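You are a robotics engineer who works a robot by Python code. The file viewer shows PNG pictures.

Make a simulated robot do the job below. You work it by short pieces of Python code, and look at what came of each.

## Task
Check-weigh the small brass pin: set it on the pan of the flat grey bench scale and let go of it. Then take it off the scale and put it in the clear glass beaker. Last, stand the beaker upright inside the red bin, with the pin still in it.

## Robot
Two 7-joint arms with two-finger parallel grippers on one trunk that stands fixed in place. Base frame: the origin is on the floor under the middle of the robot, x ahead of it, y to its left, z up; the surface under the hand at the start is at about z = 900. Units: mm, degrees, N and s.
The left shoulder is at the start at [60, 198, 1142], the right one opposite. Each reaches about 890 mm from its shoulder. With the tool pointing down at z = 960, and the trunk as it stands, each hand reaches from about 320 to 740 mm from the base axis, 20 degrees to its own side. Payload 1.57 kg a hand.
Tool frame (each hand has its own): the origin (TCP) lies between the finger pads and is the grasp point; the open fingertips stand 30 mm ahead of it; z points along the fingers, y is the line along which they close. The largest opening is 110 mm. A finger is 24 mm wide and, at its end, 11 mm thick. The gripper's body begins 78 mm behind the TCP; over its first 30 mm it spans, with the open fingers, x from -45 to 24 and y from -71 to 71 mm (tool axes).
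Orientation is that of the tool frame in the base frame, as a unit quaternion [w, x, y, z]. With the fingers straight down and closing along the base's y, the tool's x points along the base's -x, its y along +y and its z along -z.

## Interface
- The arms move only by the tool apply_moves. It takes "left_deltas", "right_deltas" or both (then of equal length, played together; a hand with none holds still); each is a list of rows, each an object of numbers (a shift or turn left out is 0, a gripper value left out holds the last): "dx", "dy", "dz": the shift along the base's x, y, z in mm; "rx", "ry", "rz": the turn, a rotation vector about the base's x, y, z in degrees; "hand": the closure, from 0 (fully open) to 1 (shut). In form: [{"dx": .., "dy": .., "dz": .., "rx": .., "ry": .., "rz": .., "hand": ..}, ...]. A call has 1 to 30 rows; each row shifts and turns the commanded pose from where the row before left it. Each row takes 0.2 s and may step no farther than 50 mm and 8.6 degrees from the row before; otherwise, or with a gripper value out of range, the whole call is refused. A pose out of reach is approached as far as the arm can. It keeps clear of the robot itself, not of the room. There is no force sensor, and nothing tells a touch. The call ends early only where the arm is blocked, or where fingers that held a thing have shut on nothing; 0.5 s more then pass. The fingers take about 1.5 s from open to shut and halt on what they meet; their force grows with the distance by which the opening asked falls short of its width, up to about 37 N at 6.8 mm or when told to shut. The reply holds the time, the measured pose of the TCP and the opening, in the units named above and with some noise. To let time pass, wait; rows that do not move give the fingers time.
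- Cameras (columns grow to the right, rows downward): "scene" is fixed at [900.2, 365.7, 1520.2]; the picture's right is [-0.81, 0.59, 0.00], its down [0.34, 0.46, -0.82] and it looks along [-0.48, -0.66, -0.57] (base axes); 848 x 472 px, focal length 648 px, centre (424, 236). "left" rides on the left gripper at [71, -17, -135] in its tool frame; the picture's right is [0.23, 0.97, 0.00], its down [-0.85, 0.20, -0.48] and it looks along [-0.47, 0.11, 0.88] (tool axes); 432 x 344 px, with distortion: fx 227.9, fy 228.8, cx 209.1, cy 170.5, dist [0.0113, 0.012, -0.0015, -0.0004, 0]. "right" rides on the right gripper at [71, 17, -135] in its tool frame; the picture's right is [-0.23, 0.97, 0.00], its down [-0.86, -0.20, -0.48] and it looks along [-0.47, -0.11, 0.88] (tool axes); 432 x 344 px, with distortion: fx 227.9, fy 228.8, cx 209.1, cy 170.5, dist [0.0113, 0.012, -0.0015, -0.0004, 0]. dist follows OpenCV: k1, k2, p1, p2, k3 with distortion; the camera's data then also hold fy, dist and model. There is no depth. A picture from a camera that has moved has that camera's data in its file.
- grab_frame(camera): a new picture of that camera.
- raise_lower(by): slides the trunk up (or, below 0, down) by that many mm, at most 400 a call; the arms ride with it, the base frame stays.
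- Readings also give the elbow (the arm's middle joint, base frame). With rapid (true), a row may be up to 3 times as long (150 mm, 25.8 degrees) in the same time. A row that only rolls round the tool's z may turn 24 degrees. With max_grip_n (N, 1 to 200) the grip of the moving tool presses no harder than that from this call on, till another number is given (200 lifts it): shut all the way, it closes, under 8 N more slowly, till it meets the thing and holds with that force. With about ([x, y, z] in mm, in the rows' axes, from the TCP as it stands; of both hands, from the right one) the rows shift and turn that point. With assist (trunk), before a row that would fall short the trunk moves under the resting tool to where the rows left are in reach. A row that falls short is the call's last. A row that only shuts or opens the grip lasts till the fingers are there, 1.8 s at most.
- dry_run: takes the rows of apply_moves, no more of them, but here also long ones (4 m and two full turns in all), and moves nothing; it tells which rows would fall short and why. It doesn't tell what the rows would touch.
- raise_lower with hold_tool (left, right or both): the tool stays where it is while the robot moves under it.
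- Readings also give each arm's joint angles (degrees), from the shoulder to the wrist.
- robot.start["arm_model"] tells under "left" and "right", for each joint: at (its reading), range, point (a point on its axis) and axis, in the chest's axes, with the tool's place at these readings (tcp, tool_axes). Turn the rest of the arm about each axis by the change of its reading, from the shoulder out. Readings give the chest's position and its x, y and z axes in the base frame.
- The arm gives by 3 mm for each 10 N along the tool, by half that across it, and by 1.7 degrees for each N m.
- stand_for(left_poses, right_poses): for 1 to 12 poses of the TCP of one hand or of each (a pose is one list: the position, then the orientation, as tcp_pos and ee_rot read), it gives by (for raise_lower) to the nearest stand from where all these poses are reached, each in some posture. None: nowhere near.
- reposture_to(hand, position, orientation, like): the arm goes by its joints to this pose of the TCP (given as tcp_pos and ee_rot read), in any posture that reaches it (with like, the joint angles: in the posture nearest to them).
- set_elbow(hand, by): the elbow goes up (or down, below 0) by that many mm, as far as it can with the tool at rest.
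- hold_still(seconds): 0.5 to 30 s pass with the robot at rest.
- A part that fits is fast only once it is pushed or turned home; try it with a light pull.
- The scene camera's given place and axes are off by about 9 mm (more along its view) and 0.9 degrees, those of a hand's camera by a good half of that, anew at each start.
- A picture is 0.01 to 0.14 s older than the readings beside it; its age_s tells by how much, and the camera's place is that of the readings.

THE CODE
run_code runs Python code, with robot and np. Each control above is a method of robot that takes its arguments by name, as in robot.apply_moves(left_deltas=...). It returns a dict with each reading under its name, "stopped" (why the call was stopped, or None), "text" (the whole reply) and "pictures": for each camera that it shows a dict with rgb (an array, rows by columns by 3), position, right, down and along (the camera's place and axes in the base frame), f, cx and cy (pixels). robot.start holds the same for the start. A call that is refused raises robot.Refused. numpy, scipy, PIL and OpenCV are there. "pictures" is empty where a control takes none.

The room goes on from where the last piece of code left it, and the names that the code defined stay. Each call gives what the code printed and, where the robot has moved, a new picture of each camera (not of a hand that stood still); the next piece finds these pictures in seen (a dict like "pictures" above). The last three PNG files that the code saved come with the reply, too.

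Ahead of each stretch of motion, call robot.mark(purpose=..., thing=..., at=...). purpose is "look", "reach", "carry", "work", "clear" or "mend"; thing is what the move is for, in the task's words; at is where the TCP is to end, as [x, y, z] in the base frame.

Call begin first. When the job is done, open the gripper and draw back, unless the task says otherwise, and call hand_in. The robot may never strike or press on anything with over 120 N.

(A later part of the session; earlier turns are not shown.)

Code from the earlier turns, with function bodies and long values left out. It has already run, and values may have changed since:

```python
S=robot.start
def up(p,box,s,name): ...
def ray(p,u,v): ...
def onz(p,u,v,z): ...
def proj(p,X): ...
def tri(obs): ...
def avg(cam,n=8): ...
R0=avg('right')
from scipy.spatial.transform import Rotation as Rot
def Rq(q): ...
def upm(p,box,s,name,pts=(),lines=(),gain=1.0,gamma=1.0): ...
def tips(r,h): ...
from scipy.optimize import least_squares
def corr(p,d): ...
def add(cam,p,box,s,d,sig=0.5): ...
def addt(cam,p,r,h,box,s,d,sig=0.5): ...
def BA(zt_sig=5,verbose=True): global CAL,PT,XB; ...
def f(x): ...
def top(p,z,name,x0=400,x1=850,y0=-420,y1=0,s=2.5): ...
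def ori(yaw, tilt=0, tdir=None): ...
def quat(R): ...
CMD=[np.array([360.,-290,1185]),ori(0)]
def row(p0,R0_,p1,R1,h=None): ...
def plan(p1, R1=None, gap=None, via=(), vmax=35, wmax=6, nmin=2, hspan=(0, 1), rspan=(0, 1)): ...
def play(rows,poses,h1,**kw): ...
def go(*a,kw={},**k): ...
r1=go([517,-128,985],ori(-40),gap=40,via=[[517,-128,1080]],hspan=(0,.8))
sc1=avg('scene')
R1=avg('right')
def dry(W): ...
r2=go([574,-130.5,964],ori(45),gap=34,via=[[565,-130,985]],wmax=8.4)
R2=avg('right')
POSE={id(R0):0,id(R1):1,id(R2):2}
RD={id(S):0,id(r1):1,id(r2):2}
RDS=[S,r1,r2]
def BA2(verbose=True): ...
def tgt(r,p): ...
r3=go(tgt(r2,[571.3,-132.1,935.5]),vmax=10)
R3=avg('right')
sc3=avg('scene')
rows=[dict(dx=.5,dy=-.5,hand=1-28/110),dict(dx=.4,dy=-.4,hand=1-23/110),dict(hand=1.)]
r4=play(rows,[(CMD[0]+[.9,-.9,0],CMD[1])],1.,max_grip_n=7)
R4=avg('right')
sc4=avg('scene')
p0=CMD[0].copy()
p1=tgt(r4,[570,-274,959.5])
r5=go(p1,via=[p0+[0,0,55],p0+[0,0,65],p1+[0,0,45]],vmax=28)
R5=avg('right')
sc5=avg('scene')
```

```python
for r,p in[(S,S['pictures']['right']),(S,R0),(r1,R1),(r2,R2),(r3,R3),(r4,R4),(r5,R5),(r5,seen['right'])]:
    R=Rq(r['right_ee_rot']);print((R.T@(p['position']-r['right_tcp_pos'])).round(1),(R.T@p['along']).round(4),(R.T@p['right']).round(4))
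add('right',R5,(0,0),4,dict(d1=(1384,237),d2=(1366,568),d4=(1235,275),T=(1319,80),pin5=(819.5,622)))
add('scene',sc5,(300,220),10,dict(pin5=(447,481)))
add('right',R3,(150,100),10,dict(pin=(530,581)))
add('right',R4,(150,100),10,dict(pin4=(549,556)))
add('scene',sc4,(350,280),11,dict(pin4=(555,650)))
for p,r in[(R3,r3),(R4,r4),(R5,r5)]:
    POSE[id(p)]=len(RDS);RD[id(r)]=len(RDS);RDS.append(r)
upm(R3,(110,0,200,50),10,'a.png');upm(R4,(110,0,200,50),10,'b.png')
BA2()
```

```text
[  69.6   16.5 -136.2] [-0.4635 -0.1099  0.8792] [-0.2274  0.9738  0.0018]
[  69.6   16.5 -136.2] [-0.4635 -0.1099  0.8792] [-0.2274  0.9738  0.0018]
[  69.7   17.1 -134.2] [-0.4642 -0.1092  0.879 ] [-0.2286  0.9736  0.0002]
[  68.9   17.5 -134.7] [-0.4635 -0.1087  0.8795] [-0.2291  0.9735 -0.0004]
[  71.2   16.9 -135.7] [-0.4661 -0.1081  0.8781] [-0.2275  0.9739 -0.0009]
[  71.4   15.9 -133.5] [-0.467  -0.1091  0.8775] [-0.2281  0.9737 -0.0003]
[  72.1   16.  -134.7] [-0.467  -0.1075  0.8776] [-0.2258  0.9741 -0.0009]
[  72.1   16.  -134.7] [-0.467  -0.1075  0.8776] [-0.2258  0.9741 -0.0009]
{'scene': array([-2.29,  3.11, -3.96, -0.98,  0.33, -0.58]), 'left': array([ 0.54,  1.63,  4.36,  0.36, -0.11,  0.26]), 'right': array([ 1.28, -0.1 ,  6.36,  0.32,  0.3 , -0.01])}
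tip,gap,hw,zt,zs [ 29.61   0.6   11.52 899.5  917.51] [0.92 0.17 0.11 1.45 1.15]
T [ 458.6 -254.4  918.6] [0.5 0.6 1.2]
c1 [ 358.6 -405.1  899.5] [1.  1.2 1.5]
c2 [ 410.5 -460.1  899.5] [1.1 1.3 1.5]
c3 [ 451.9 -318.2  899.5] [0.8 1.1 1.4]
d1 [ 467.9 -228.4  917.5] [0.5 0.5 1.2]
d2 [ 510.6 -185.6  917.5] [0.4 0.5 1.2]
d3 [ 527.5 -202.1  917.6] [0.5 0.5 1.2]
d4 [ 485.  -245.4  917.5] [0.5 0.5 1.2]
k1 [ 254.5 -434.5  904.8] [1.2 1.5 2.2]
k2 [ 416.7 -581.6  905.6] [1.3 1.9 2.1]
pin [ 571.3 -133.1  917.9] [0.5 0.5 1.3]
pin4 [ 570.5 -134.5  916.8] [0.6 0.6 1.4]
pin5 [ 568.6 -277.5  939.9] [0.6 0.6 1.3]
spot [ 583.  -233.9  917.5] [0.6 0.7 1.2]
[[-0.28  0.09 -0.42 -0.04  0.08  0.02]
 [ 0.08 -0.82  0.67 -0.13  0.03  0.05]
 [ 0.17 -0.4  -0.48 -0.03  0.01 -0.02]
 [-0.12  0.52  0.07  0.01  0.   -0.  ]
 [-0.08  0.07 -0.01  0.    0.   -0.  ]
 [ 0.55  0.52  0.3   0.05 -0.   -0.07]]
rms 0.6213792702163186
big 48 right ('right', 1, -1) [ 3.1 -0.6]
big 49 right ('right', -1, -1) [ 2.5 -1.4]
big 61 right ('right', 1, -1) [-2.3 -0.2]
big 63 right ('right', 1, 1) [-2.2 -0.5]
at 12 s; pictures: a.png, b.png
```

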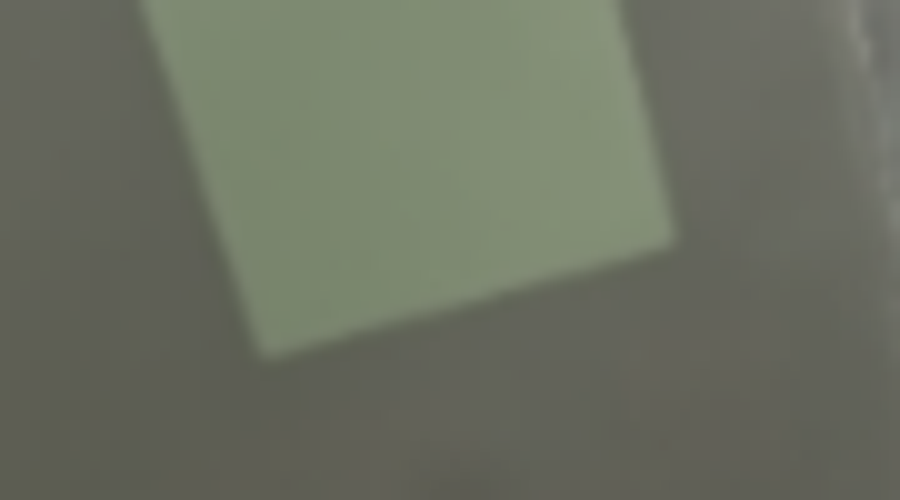

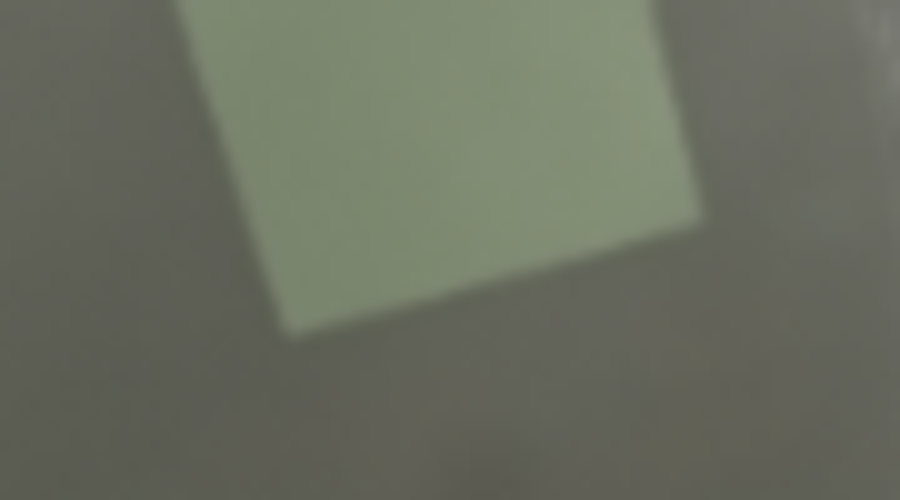

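```python
prs=[(S,R0),(r1,R1),(r2,R2),(r3,R3),(r4,R4),(r5,R5)]
Bm=lambda p:np.stack([p['right'],p['down'],p['along']],1)
BT=Rot.from_matrix([Rq(r['right_ee_rot']).T@Bm(p) for r,p in prs]).mean().as_matrix();CT=np.array([70.8,16.7,-134.9])
def tcp(p):
    R=Rot.from_matrix(Bm(p)@BT.T).as_matrix();return p['position']-R@CT,R
def fix(r,p):
    t,R=tcp(p);r['right_tcp_pos']=t;r['right_ee_rot']=quat(R);return t
for r,p in prs: print(np.round(r['right_tcp_pos'],1),fix(r,p).round(1))
add('right',R3,(110,0),10,dict(d2=(678,243),d3=(262,361)))
add('right',R4,(110,0),10,dict(d2=(705,221),d3=(288,340)))
BA2()
print('pin base',onz(corr(sc1,CAL['scene']),380+497/24,325+578/24,XB[21]))
```

```text
[ 360.4 -290.1 1184.7] [ 361.3 -290.5 1185.9]
[ 514.3 -129.5  983.5] [ 515.3 -129.8  982.8]
[ 573.  -130.6  964.8] [ 573.6 -128.9  964.5]
[ 571.5 -131.7  935. ] [ 571.1 -131.7  935.9]
[ 572.2 -131.8  936.3] [ 572.5 -132.7  935. ]
[ 570.  -275.1  958.6] [ 569.7 -276.2  958.5]
{'scene': array([-2.59,  5.86, -5.04, -0.79,  0.33, -0.71]), 'left': array([ 0.56,  1.34,  3.94,  0.26, -0.11,  0.22]), 'right': array([ 2.37,  0.86,  6.12,  0.32,  0.1 , -0.06])}
tip,gap,hw,zt,zs [ 29.69   0.75  11.54 900.65 918.15] [0.92 0.16 0.11 1.44 1.15]
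T [ 459.  -254.2  919.5] [0.5 0.5 1.2]
c1 [ 359.1 -405.1  900.7] [1.  1.2 1.5]
c2 [ 411.  -460.1  900.6] [1.1 1.3 1.5]
c3 [ 452.2 -318.   900.6] [0.8 1.1 1.4]
d1 [ 468.3 -228.2  918.2] [0.5 0.5 1.2]
d2 [ 510.9 -185.4  918.1] [0.4 0.4 1.2]
d3 [ 527.9 -202.2  918.2] [0.4 0.4 1.2]
d4 [ 485.4 -245.2  918.2] [0.5 0.5 1.2]
k1 [ 255.2 -434.2  906.8] [1.2 1.5 2.2]
k2 [ 417.3 -581.6  906.9] [1.3 1.9 2.1]
pin [ 571.7 -132.6  918.5] [0.5 0.4 1.3]
pin4 [ 571.1 -133.5  917.7] [0.5 0.5 1.3]
pin5 [ 569.  -277.1  940.4] [0.6 0.6 1.3]
spot [ 583.4 -233.9  918.1] [0.6 0.7 1.2]
[[-0.32  0.39 -0.49  0.01  0.09  0.08]
 [-0.04 -0.53  0.43 -0.09  0.03  0.03]
 [ 0.06 -0.9  -0.   -0.04  0.02  0.  ]
 [-0.02  0.46 -0.15  0.02 -0.01 -0.01]
 [ 0.2   0.37 -0.06  0.01 -0.01 -0.  ]
 [ 0.46  0.15  0.26  0.04 -0.01 -0.02]]
rms 0.45590539154309856
pin base [ 571.60146375 -132.32238828  900.65217711]
at 12 s; pictures: none, as the robot has not moved
```

```python
robot.mark(purpose='carry',thing='small brass pin to the pan of the scale',at=[570,-276,953])
r6=go(CMD[0]+[0,0,-5.5],vmax=2)
R6=avg('right');sc6=avg('scene');print(fix(r6,R6))
upm(corr(R6,CAL['right']),(150,100,270,200),8,'a.png')
upm(corr(sc6,CAL['scene']),(300,220,430,310),10,'b.png',gamma=.8)
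```

```text
stopped None cmd [ 571.  -275.1  952.4]
time_s: 13.6
left_tcp_pos: [389.3, 45.5, 1185.4]
left_ee_rot: [0.001, -0.001, 1.0, -0.001]
left_finger_gap: 109.7
left_joint angles: [-74.2, 10.6, -42.1, 102.0, -10.0, 80.9, 34.6]
left_elbow: [106.1, 235.1, 1452.7]
right_tcp_pos: [569.3, -274.2, 954.1]
right_ee_rot: [0.001, -0.382, 0.924, 0.001]
right_finger_gap: 10.7
right_joint angles: [30.2, 40.3, 34.8, 87.0, -46.8, 65.9, -24.4]
right_elbow: [263.3, -357.3, 1310.4]
right joints allow a turn about the tool's z of: [260.0, -150.0]
trunk travel left (down, up): [-590.0, 0.0]
chest position: [1.5, 0.4, 1143.5]
chest axes: [[1.0, 0.0, -0.0015], [0.0, 1.0, 0.0006], [0.0015, -0.0006, 1.0]]
[ 569.84914646 -276.18896011  955.46914354]
at 14 s; pictures: scene, right, a.png, b.png
```

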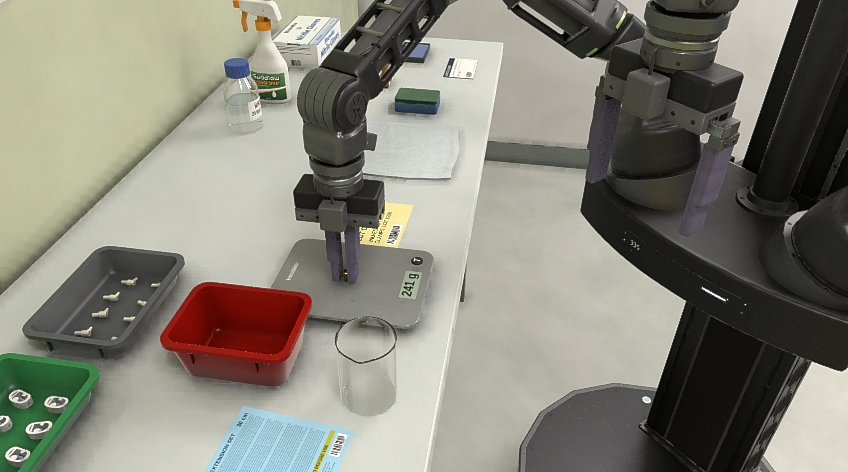

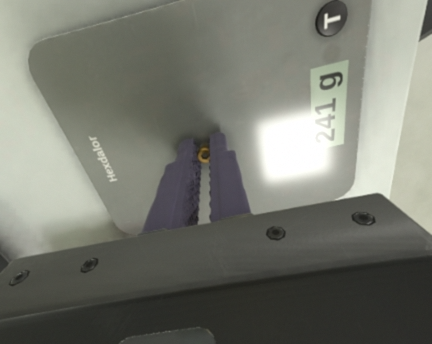

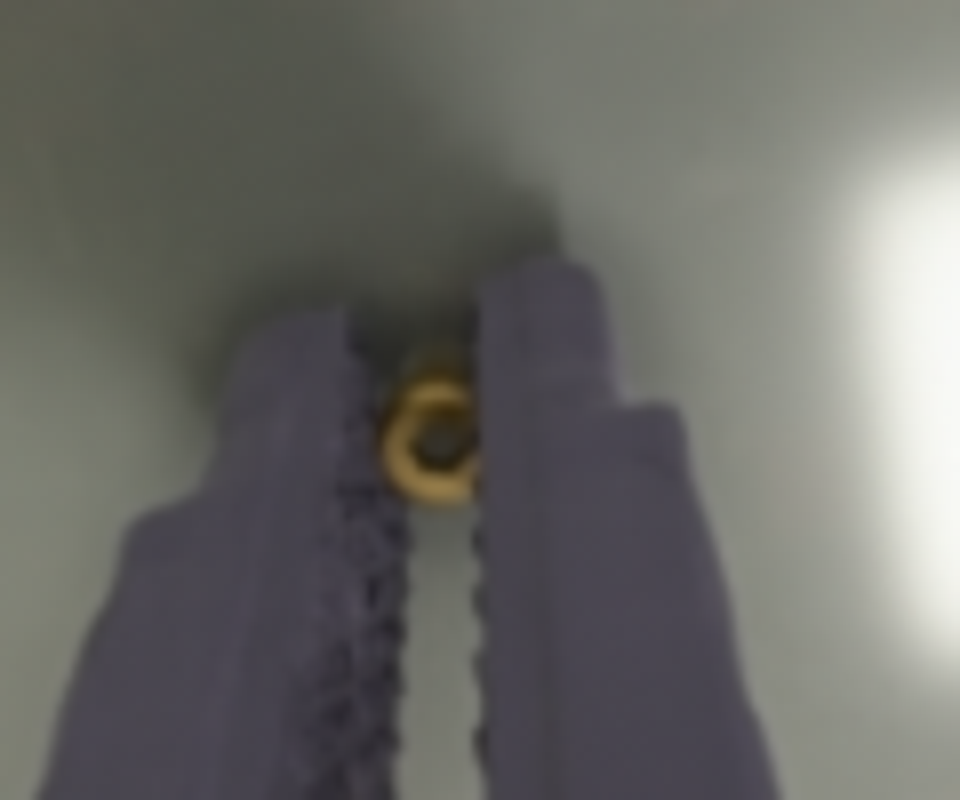

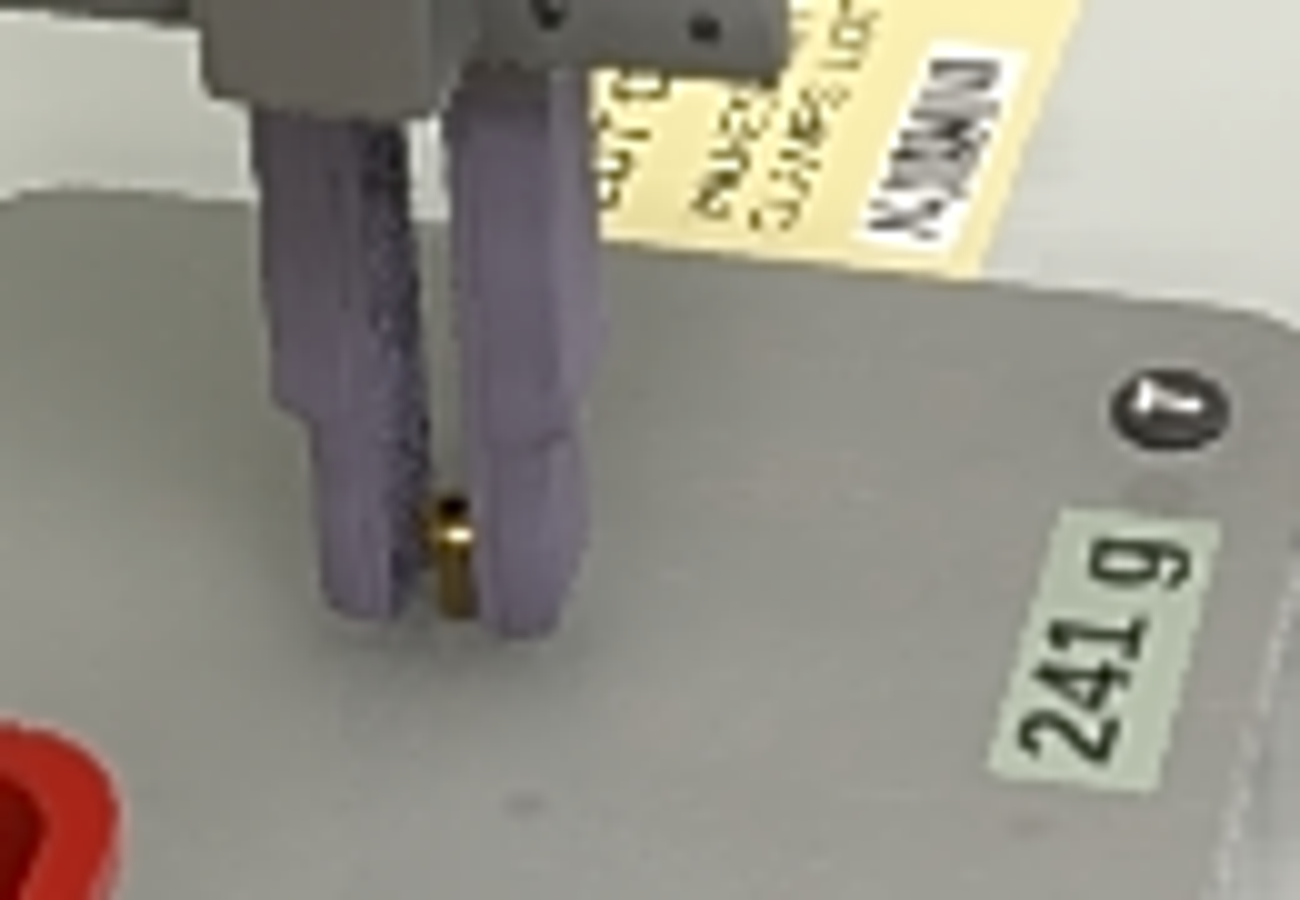

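```python
robot.mark(purpose='clear',thing='small brass pin on the pan of the scale',at=[570,-276,954])
r7=play([dict(hand=1-44/110)],[(CMD[0],CMD[1])],1-44/110)
r7=robot.hold_still(seconds=2.0);print(r7['text'])
R7=avg('right');sc7=avg('scene');print(fix(r7,R7))
upm(corr(R7,CAL['right']),(150,100,270,200),10,'a.png',tips(r7,'right'))
upm(corr(sc7,CAL['scene']),(300,220,430,310),10,'b.png',gamma=.8)
```

```text
stopped None cmd [ 571.  -275.1  952.4]
time_s: 14.6
left_tcp_pos: [389.5, 45.5, 1185.3]
left_ee_rot: [0.001, -0.001, 1.0, -0.001]
left_finger_gap: 109.7
left_joint angles: [-74.3, 10.6, -42.0, 102.0, -10.0, 80.9, 34.6]
left_elbow: [106.1, 235.1, 1452.7]
right_tcp_pos: [569.9, -275.1, 952.9]
right_ee_rot: [0.0, -0.382, 0.924, 0.0]
right_finger_gap: 43.7
right_joint angles: [30.1, 40.4, 34.7, 87.0, -46.8, 65.9, -24.4]
right_elbow: [260.5, -359.3, 1310.4]
right joints allow a turn about the tool's z of: [260.0, -150.0]
trunk travel left (down, up): [-590.0, 0.0]
chest position: [1.7, 0.4, 1143.4]
chest axes: [[1.0, 0.0, -0.0016], [0.0, 1.0, 0.0006], [0.0016, -0.0006, 1.0]]
time_s: 16.6
left_tcp_pos: [389.5, 45.5, 1185.3]
left_ee_rot: [0.001, -0.001, 1.0, -0.001]
left_finger_gap: 109.7
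left_joint angles: [-74.2, 10.6, -42.1, 102.0, -10.0, 80.9, 34.6]
left_elbow: [106.1, 235.1, 1452.7]
right_tcp_pos: [570.0, -275.1, 953.0]
right_ee_rot: [0.0, -0.382, 0.924, 0.0]
right_finger_gap: 43.7
right_joint angles: [30.1, 40.4, 34.7, 87.0, -46.8, 65.9, -24.4]
right_elbow: [260.5, -359.3, 1310.4]
trunk travel left (down, up): [-590.0, 0.0]
chest position: [1.7, 0.4, 1143.4]
chest axes: [[1.0, 0.0, -0.0016], [0.0, 1.0, 0.0006], [0.0016, -0.0006, 1.0]]
[ 569.42063064 -275.32923812  954.2353656 ]
at 17 s; pictures: scene, right, a.png, b.png
```

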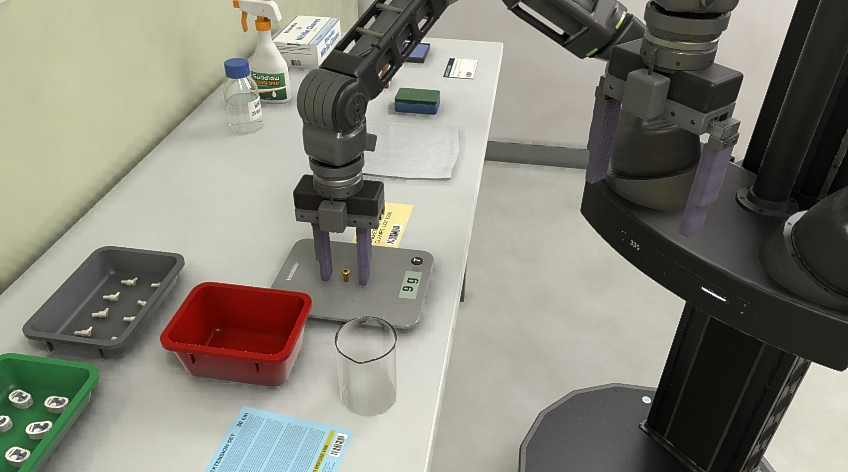

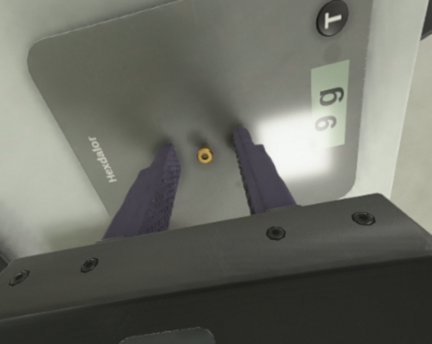

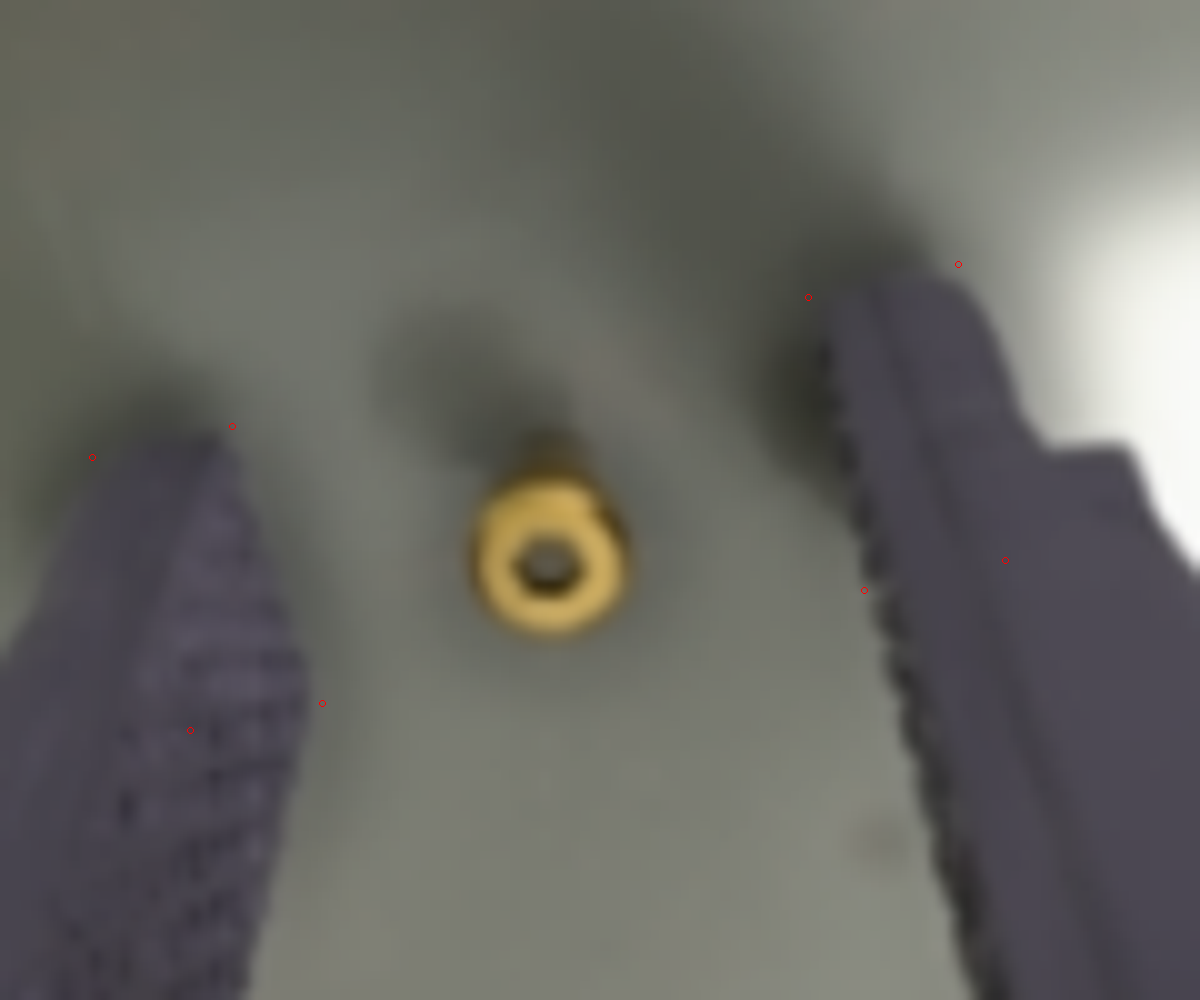

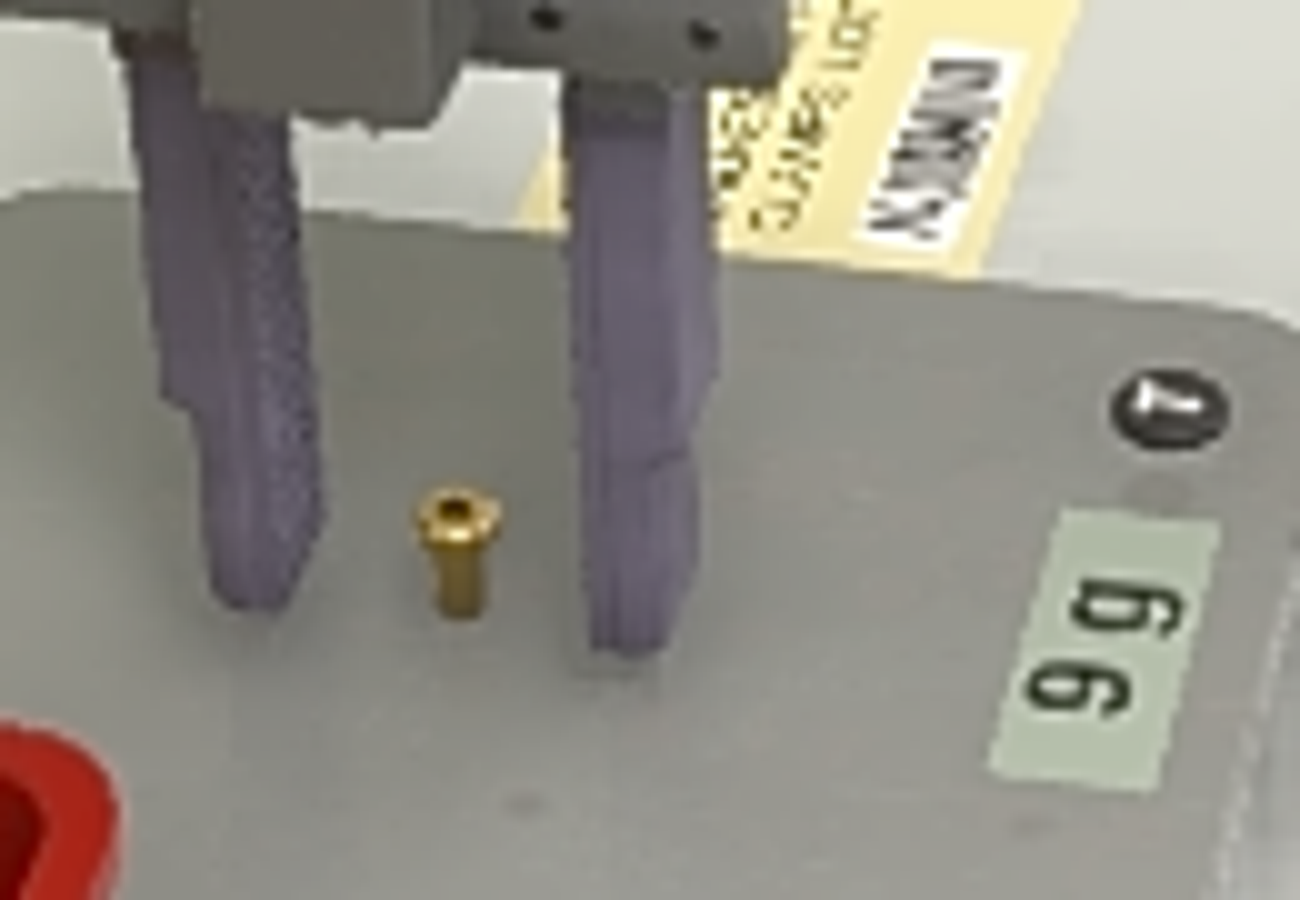

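```python
scc=corr(sc7,CAL['scene']);zt=900.2
s=least_squares(f,[635,-116,990,36,35]);print('beaker',s.x.round(1),s.fun.round(1));BK=s.x
circ=lambda c,r,z:[np.array([c[0]+r*np.cos(a),c[1]+r*np.sin(a),z]) for a in np.linspace(0,2*np.pi,49)]
bl=[circ(BK,BK[3],BK[2]),circ(BK,BK[4],zt)]
upm(scc,(320,300,420,425),10,'a.png',[p for l in bl for p in l[::2]])
upm(corr(R1,CAL['right']),(270,120,432,240),8,'b.png',[p for l in bl for p in l[::2]])
upm(corr(R2,CAL['right']),(0,150,260,260),6,'c.png',[p for l in bl for p in l[::2]])
```

```text
beaker [645.5 -91.5 996.4  34.5  33.2] [-0.3 -0.7  0.5  1.1  0.1 -1.7 -0.6  0.5  0.4  0.7 -0.3 -0.4  0.5  0.7 -0.  -0.5]
at 17 s; pictures: a.png, b.png, c.png
```

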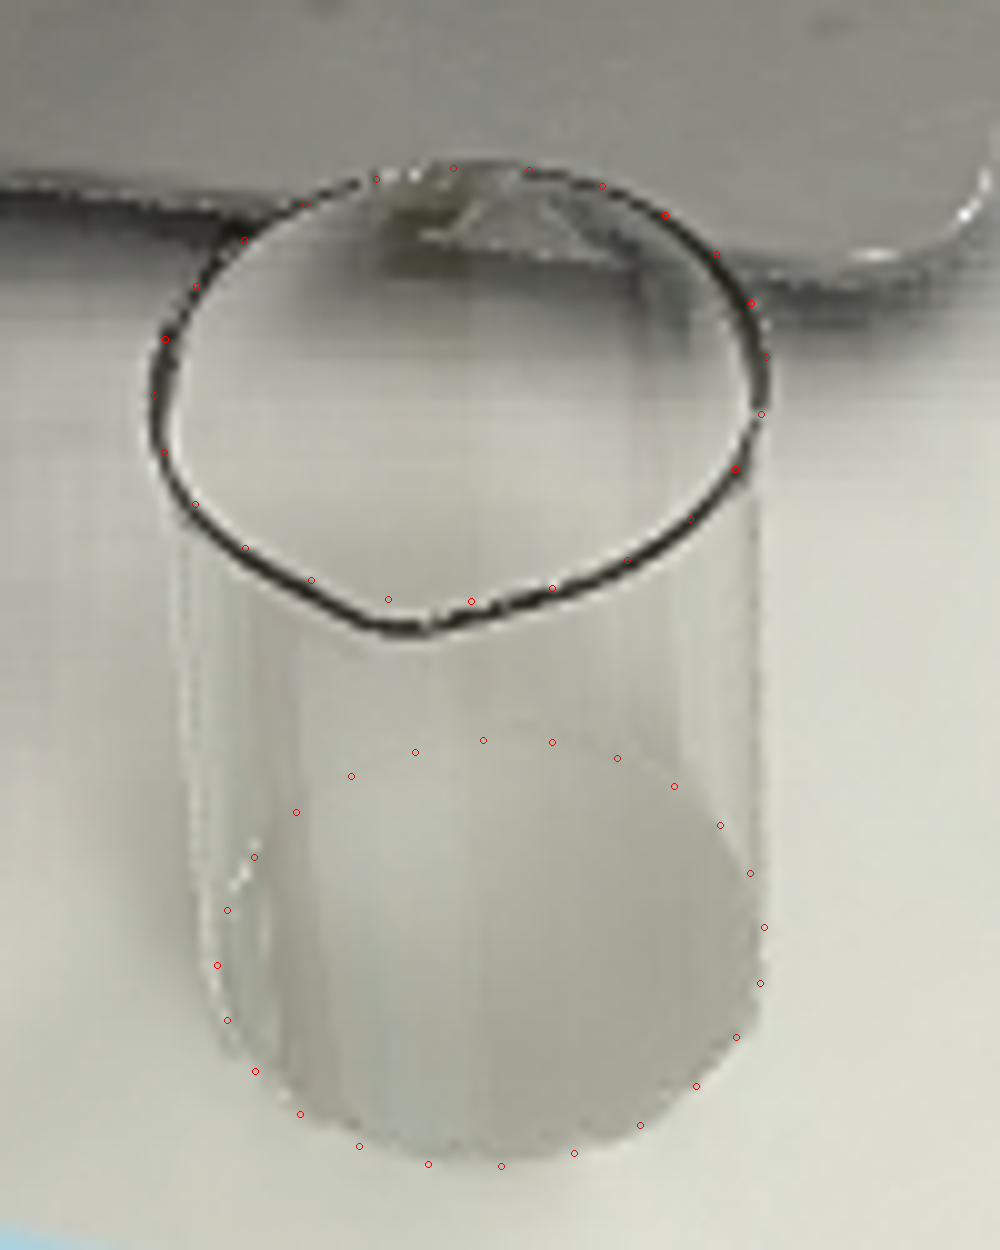

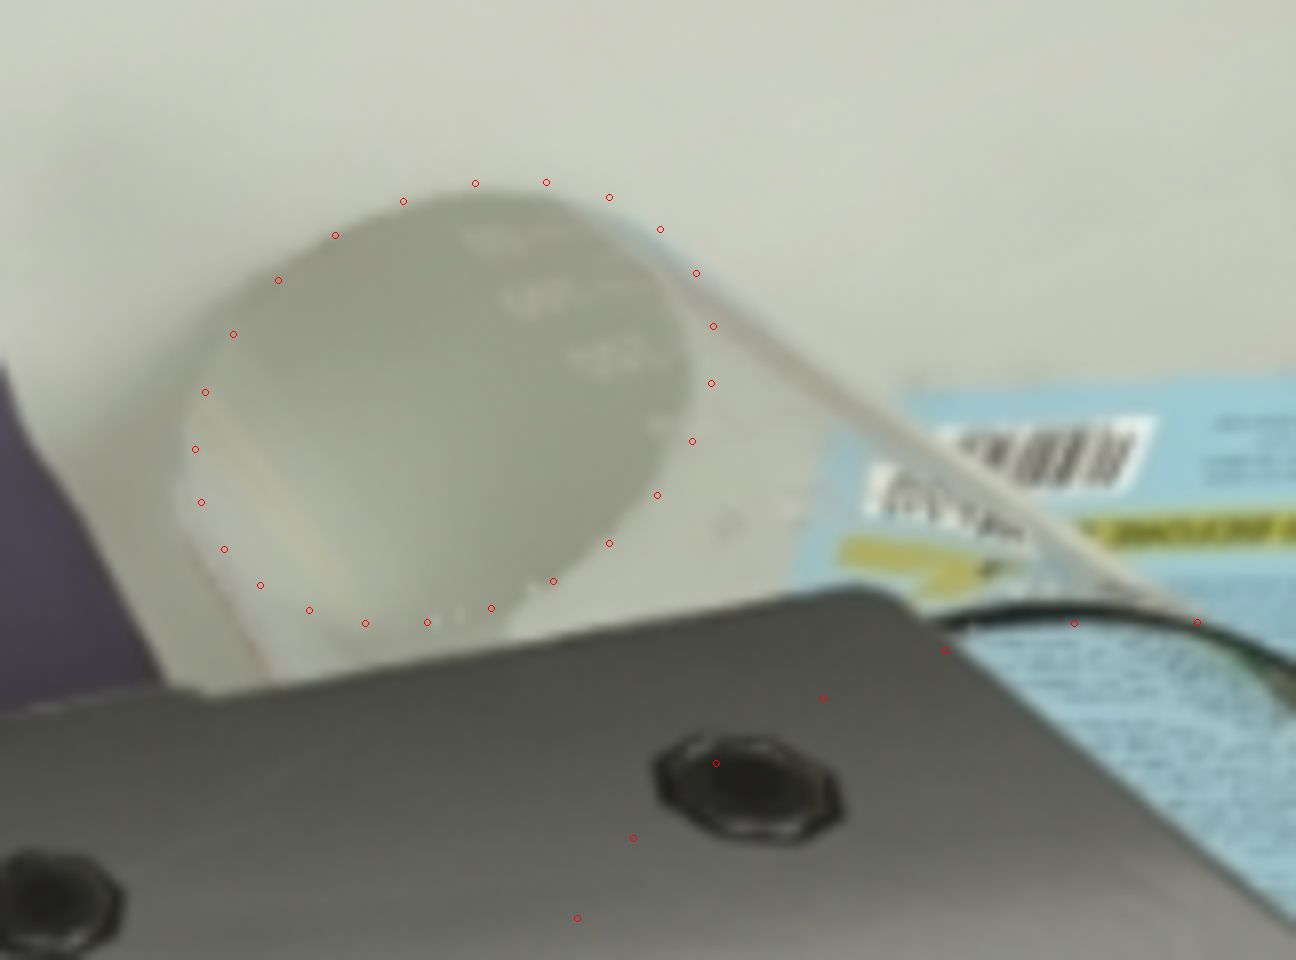

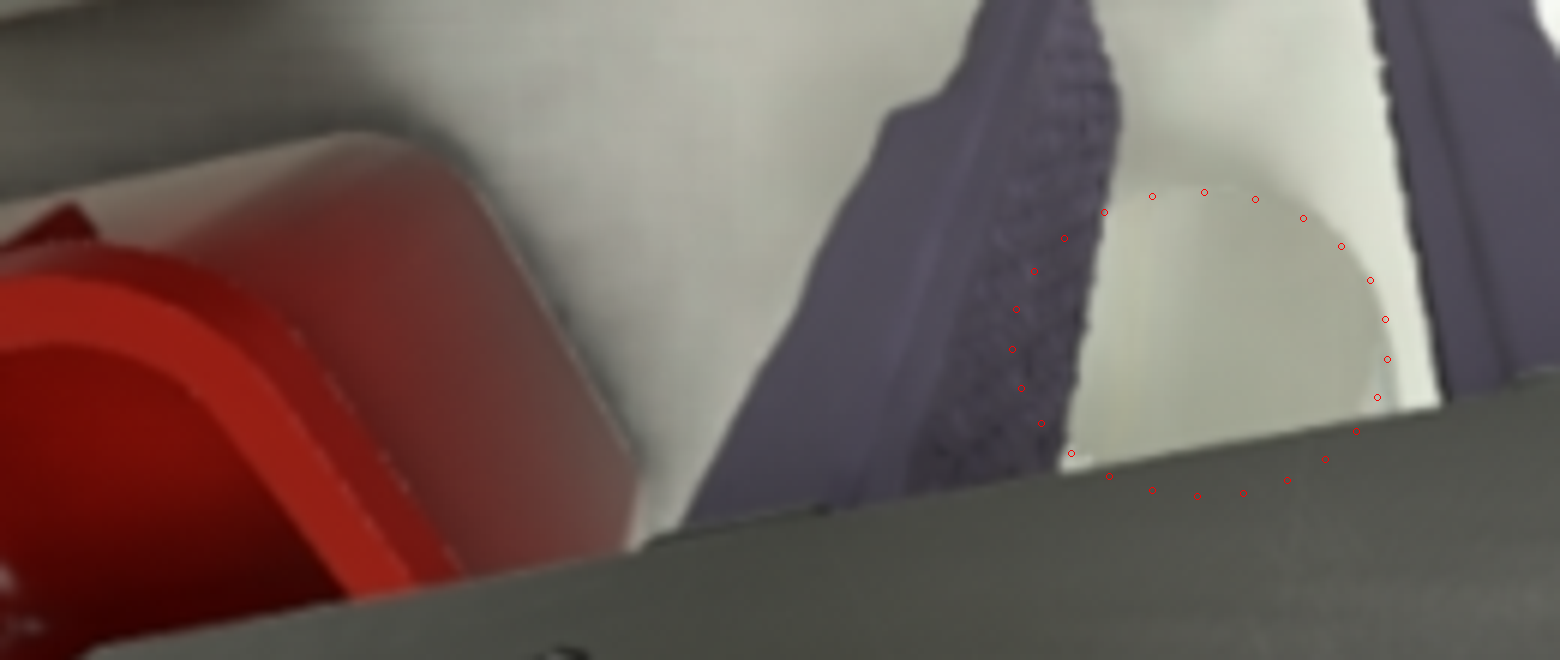

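```python
robot.mark(purpose='reach',thing='small brass pin on the scale',at=[570,-275,953.5])
r8=play([dict(hand=1-33/110),dict(hand=1-23/110),dict(hand=1.)][2:],[(CMD[0],CMD[1])],1.,max_grip_n=7)
R8=avg('right');sc8=avg('scene');print(fix(r8,R8))
upm(corr(R8,CAL['right']),(150,100,270,200),8,'a.png')
upm(corr(sc8,CAL['scene']),(300,220,430,310),8,'b.png',gamma=.8)
dry([([571,-275,1020],ori(45)),([620,-150,1052],ori(45)),([645,-93,1046],ori(45)),([645,-93,938],ori(45))])
```

```text
stopped None cmd [ 571.  -275.1  952.4]
time_s: 19.5
left_tcp_pos: [389.5, 45.5, 1185.3]
left_ee_rot: [0.001, -0.001, 1.0, -0.001]
left_finger_gap: 109.7
left_joint angles: [-74.2, 10.6, -42.0, 102.0, -10.0, 80.9, 34.6]
left_elbow: [106.1, 235.1, 1452.7]
right_tcp_pos: [570.4, -274.9, 952.6]
right_ee_rot: [-0.001, -0.382, 0.924, 0.002]
right_finger_gap: 11.1
right_joint angles: [30.0, 40.6, 34.7, 86.7, -46.7, 66.1, -24.6]
right_elbow: [263.7, -360.6, 1310.7]
right joints allow a turn about the tool's z of: [260.0, -150.0]
trunk travel left (down, up): [-590.0, 0.0]
chest position: [1.7, 0.4, 1143.4]
chest axes: [[1.0, 0.0, -0.0017], [0.0, 1.0, 0.0006], [0.0017, -0.0006, 1.0]]
[ 570.4121631  -275.58645281  953.14085158]
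every row is in reach
at 20 s; pictures: scene, right, a.png, b.png
```

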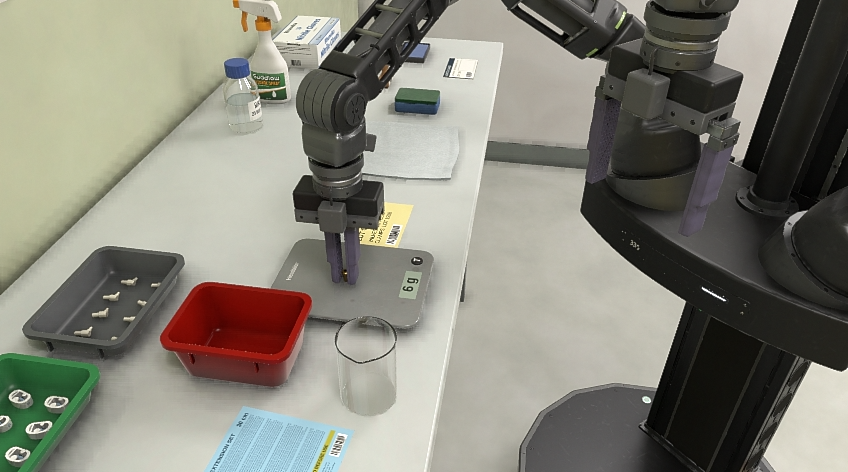

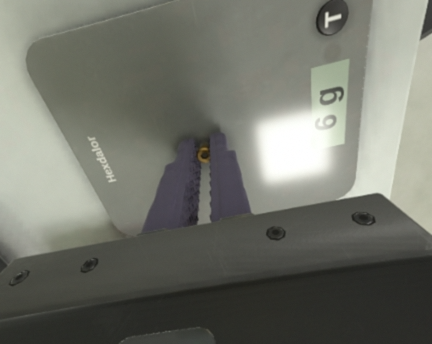

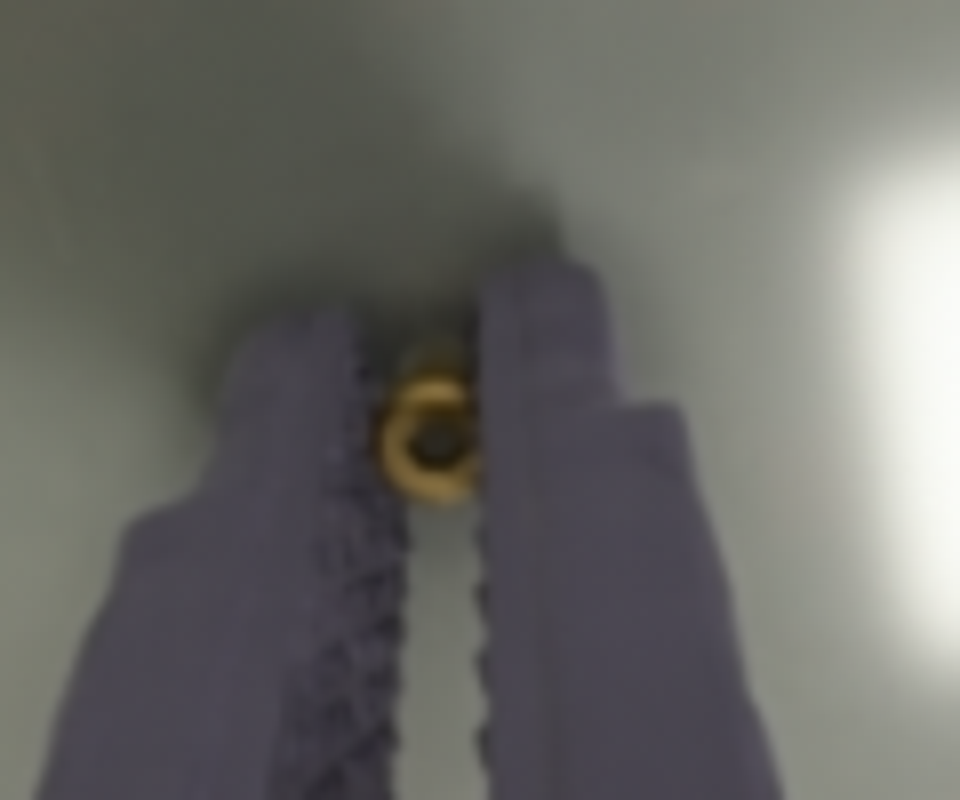

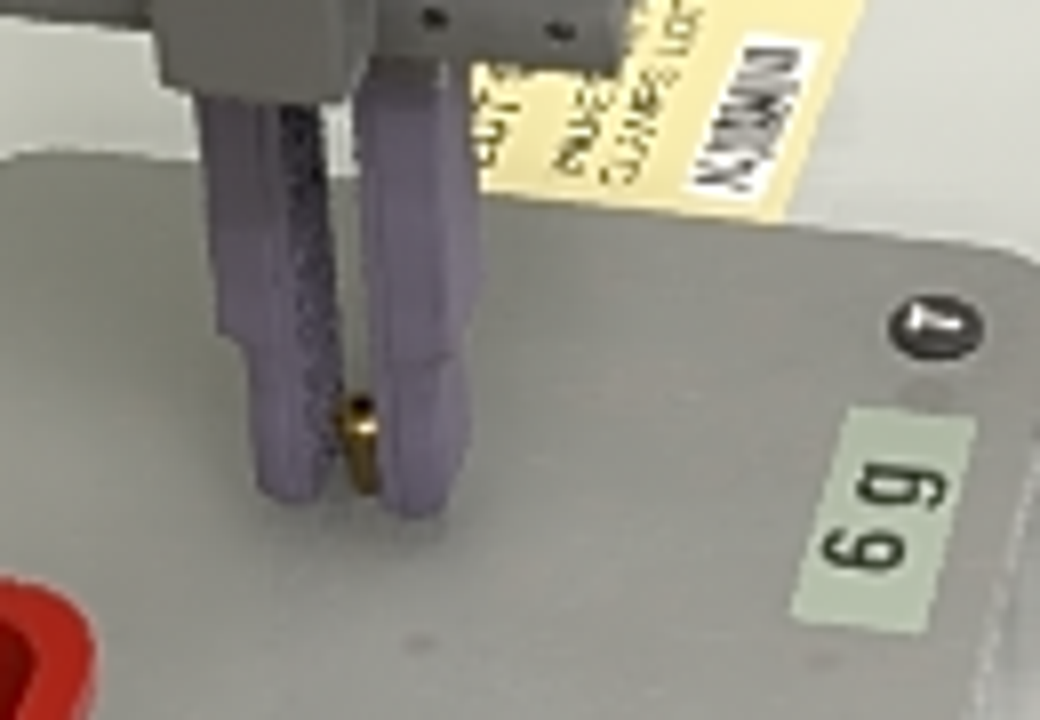

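```python
p0=CMD[0].copy();p1=np.array([645,-93,1036.])
pl=plan(p1,via=[p0+[0,0,105],[610,-185,1060],p1+[0,0,32]],vmax=32)
for p,_ in pl[1]: print(p.round(0),round(np.hypot(p[0]-644,p[1]+93)))
d=robot.dry_run(right_deltas=pl[0])['text'];print(d)
assert 'every row' in d and all(p[2]>1043 for p,_ in pl[1] if 8<np.hypot(p[0]-644,p[1]+93)<75)
robot.mark(purpose='carry',thing='small brass pin into the clear glass beaker',at=[644,-93,938])
r9=play(*pl)
R9=avg('right');sc9=avg('scene');print(fix(r9,R9))
bl=[circ([644,-93],34.5,996),circ([644,-93],34,zt)]
upm(corr(R9,CAL['right']),(120,60,300,230),7,'a.png',[p for l in bl for p in l[::2]])
upm(corr(sc9,CAL['scene']),(310,270,420,425),8,'b.png',tips(r9,'right')+[p for l in bl for p in l[::2]],gamma=.9)
```

```text
[ 571. -275.  962.] 196
[ 573. -271.  984.] 192
[ 577. -260. 1010.] 180
[ 585. -241. 1030.] 159
[ 595. -218. 1043.] 134
[ 606. -192. 1051.] 106
[ 616. -166. 1056.] 78
[ 627. -139. 1057.] 49
[ 638. -112. 1053.] 20
[ 644.  -95. 1043.] 2
[ 645.  -93. 1036.] 1
every row is in reach
stopped None cmd [ 645.  -93. 1036.]
time_s: 22.2
left_tcp_pos: [388.3, 46.2, 1184.8]
left_ee_rot: [0.001, -0.001, 1.0, -0.001]
left_finger_gap: 109.7
left_joint angles: [-74.3, 10.5, -42.0, 102.2, -10.1, 80.8, 34.6]
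left_elbow: [106.1, 235.1, 1452.7]
right_tcp_pos: [643.5, -90.0, 1035.3]
right_ee_rot: [-0.001, -0.382, 0.924, 0.002]
right_finger_gap: 11.1
right_joint angles: [-12.5, 53.7, 3.8, 53.0, -22.7, 79.8, -24.7]
right_elbow: [325.0, -193.1, 1306.9]
right joints allow a turn about the tool's z of: [210.0, -150.0]
trunk travel left (down, up): [-590.0, 0.0]
chest position: [2.5, -0.5, 1140.6]
chest axes: [[1.0, 0.0, -0.0019], [0.0, 1.0, 0.0], [0.0019, 0.0, 1.0]]
[ 644.81344441  -91.42298894 1034.77358418]
at 22 s; pictures: scene, right, a.png, b.png
```

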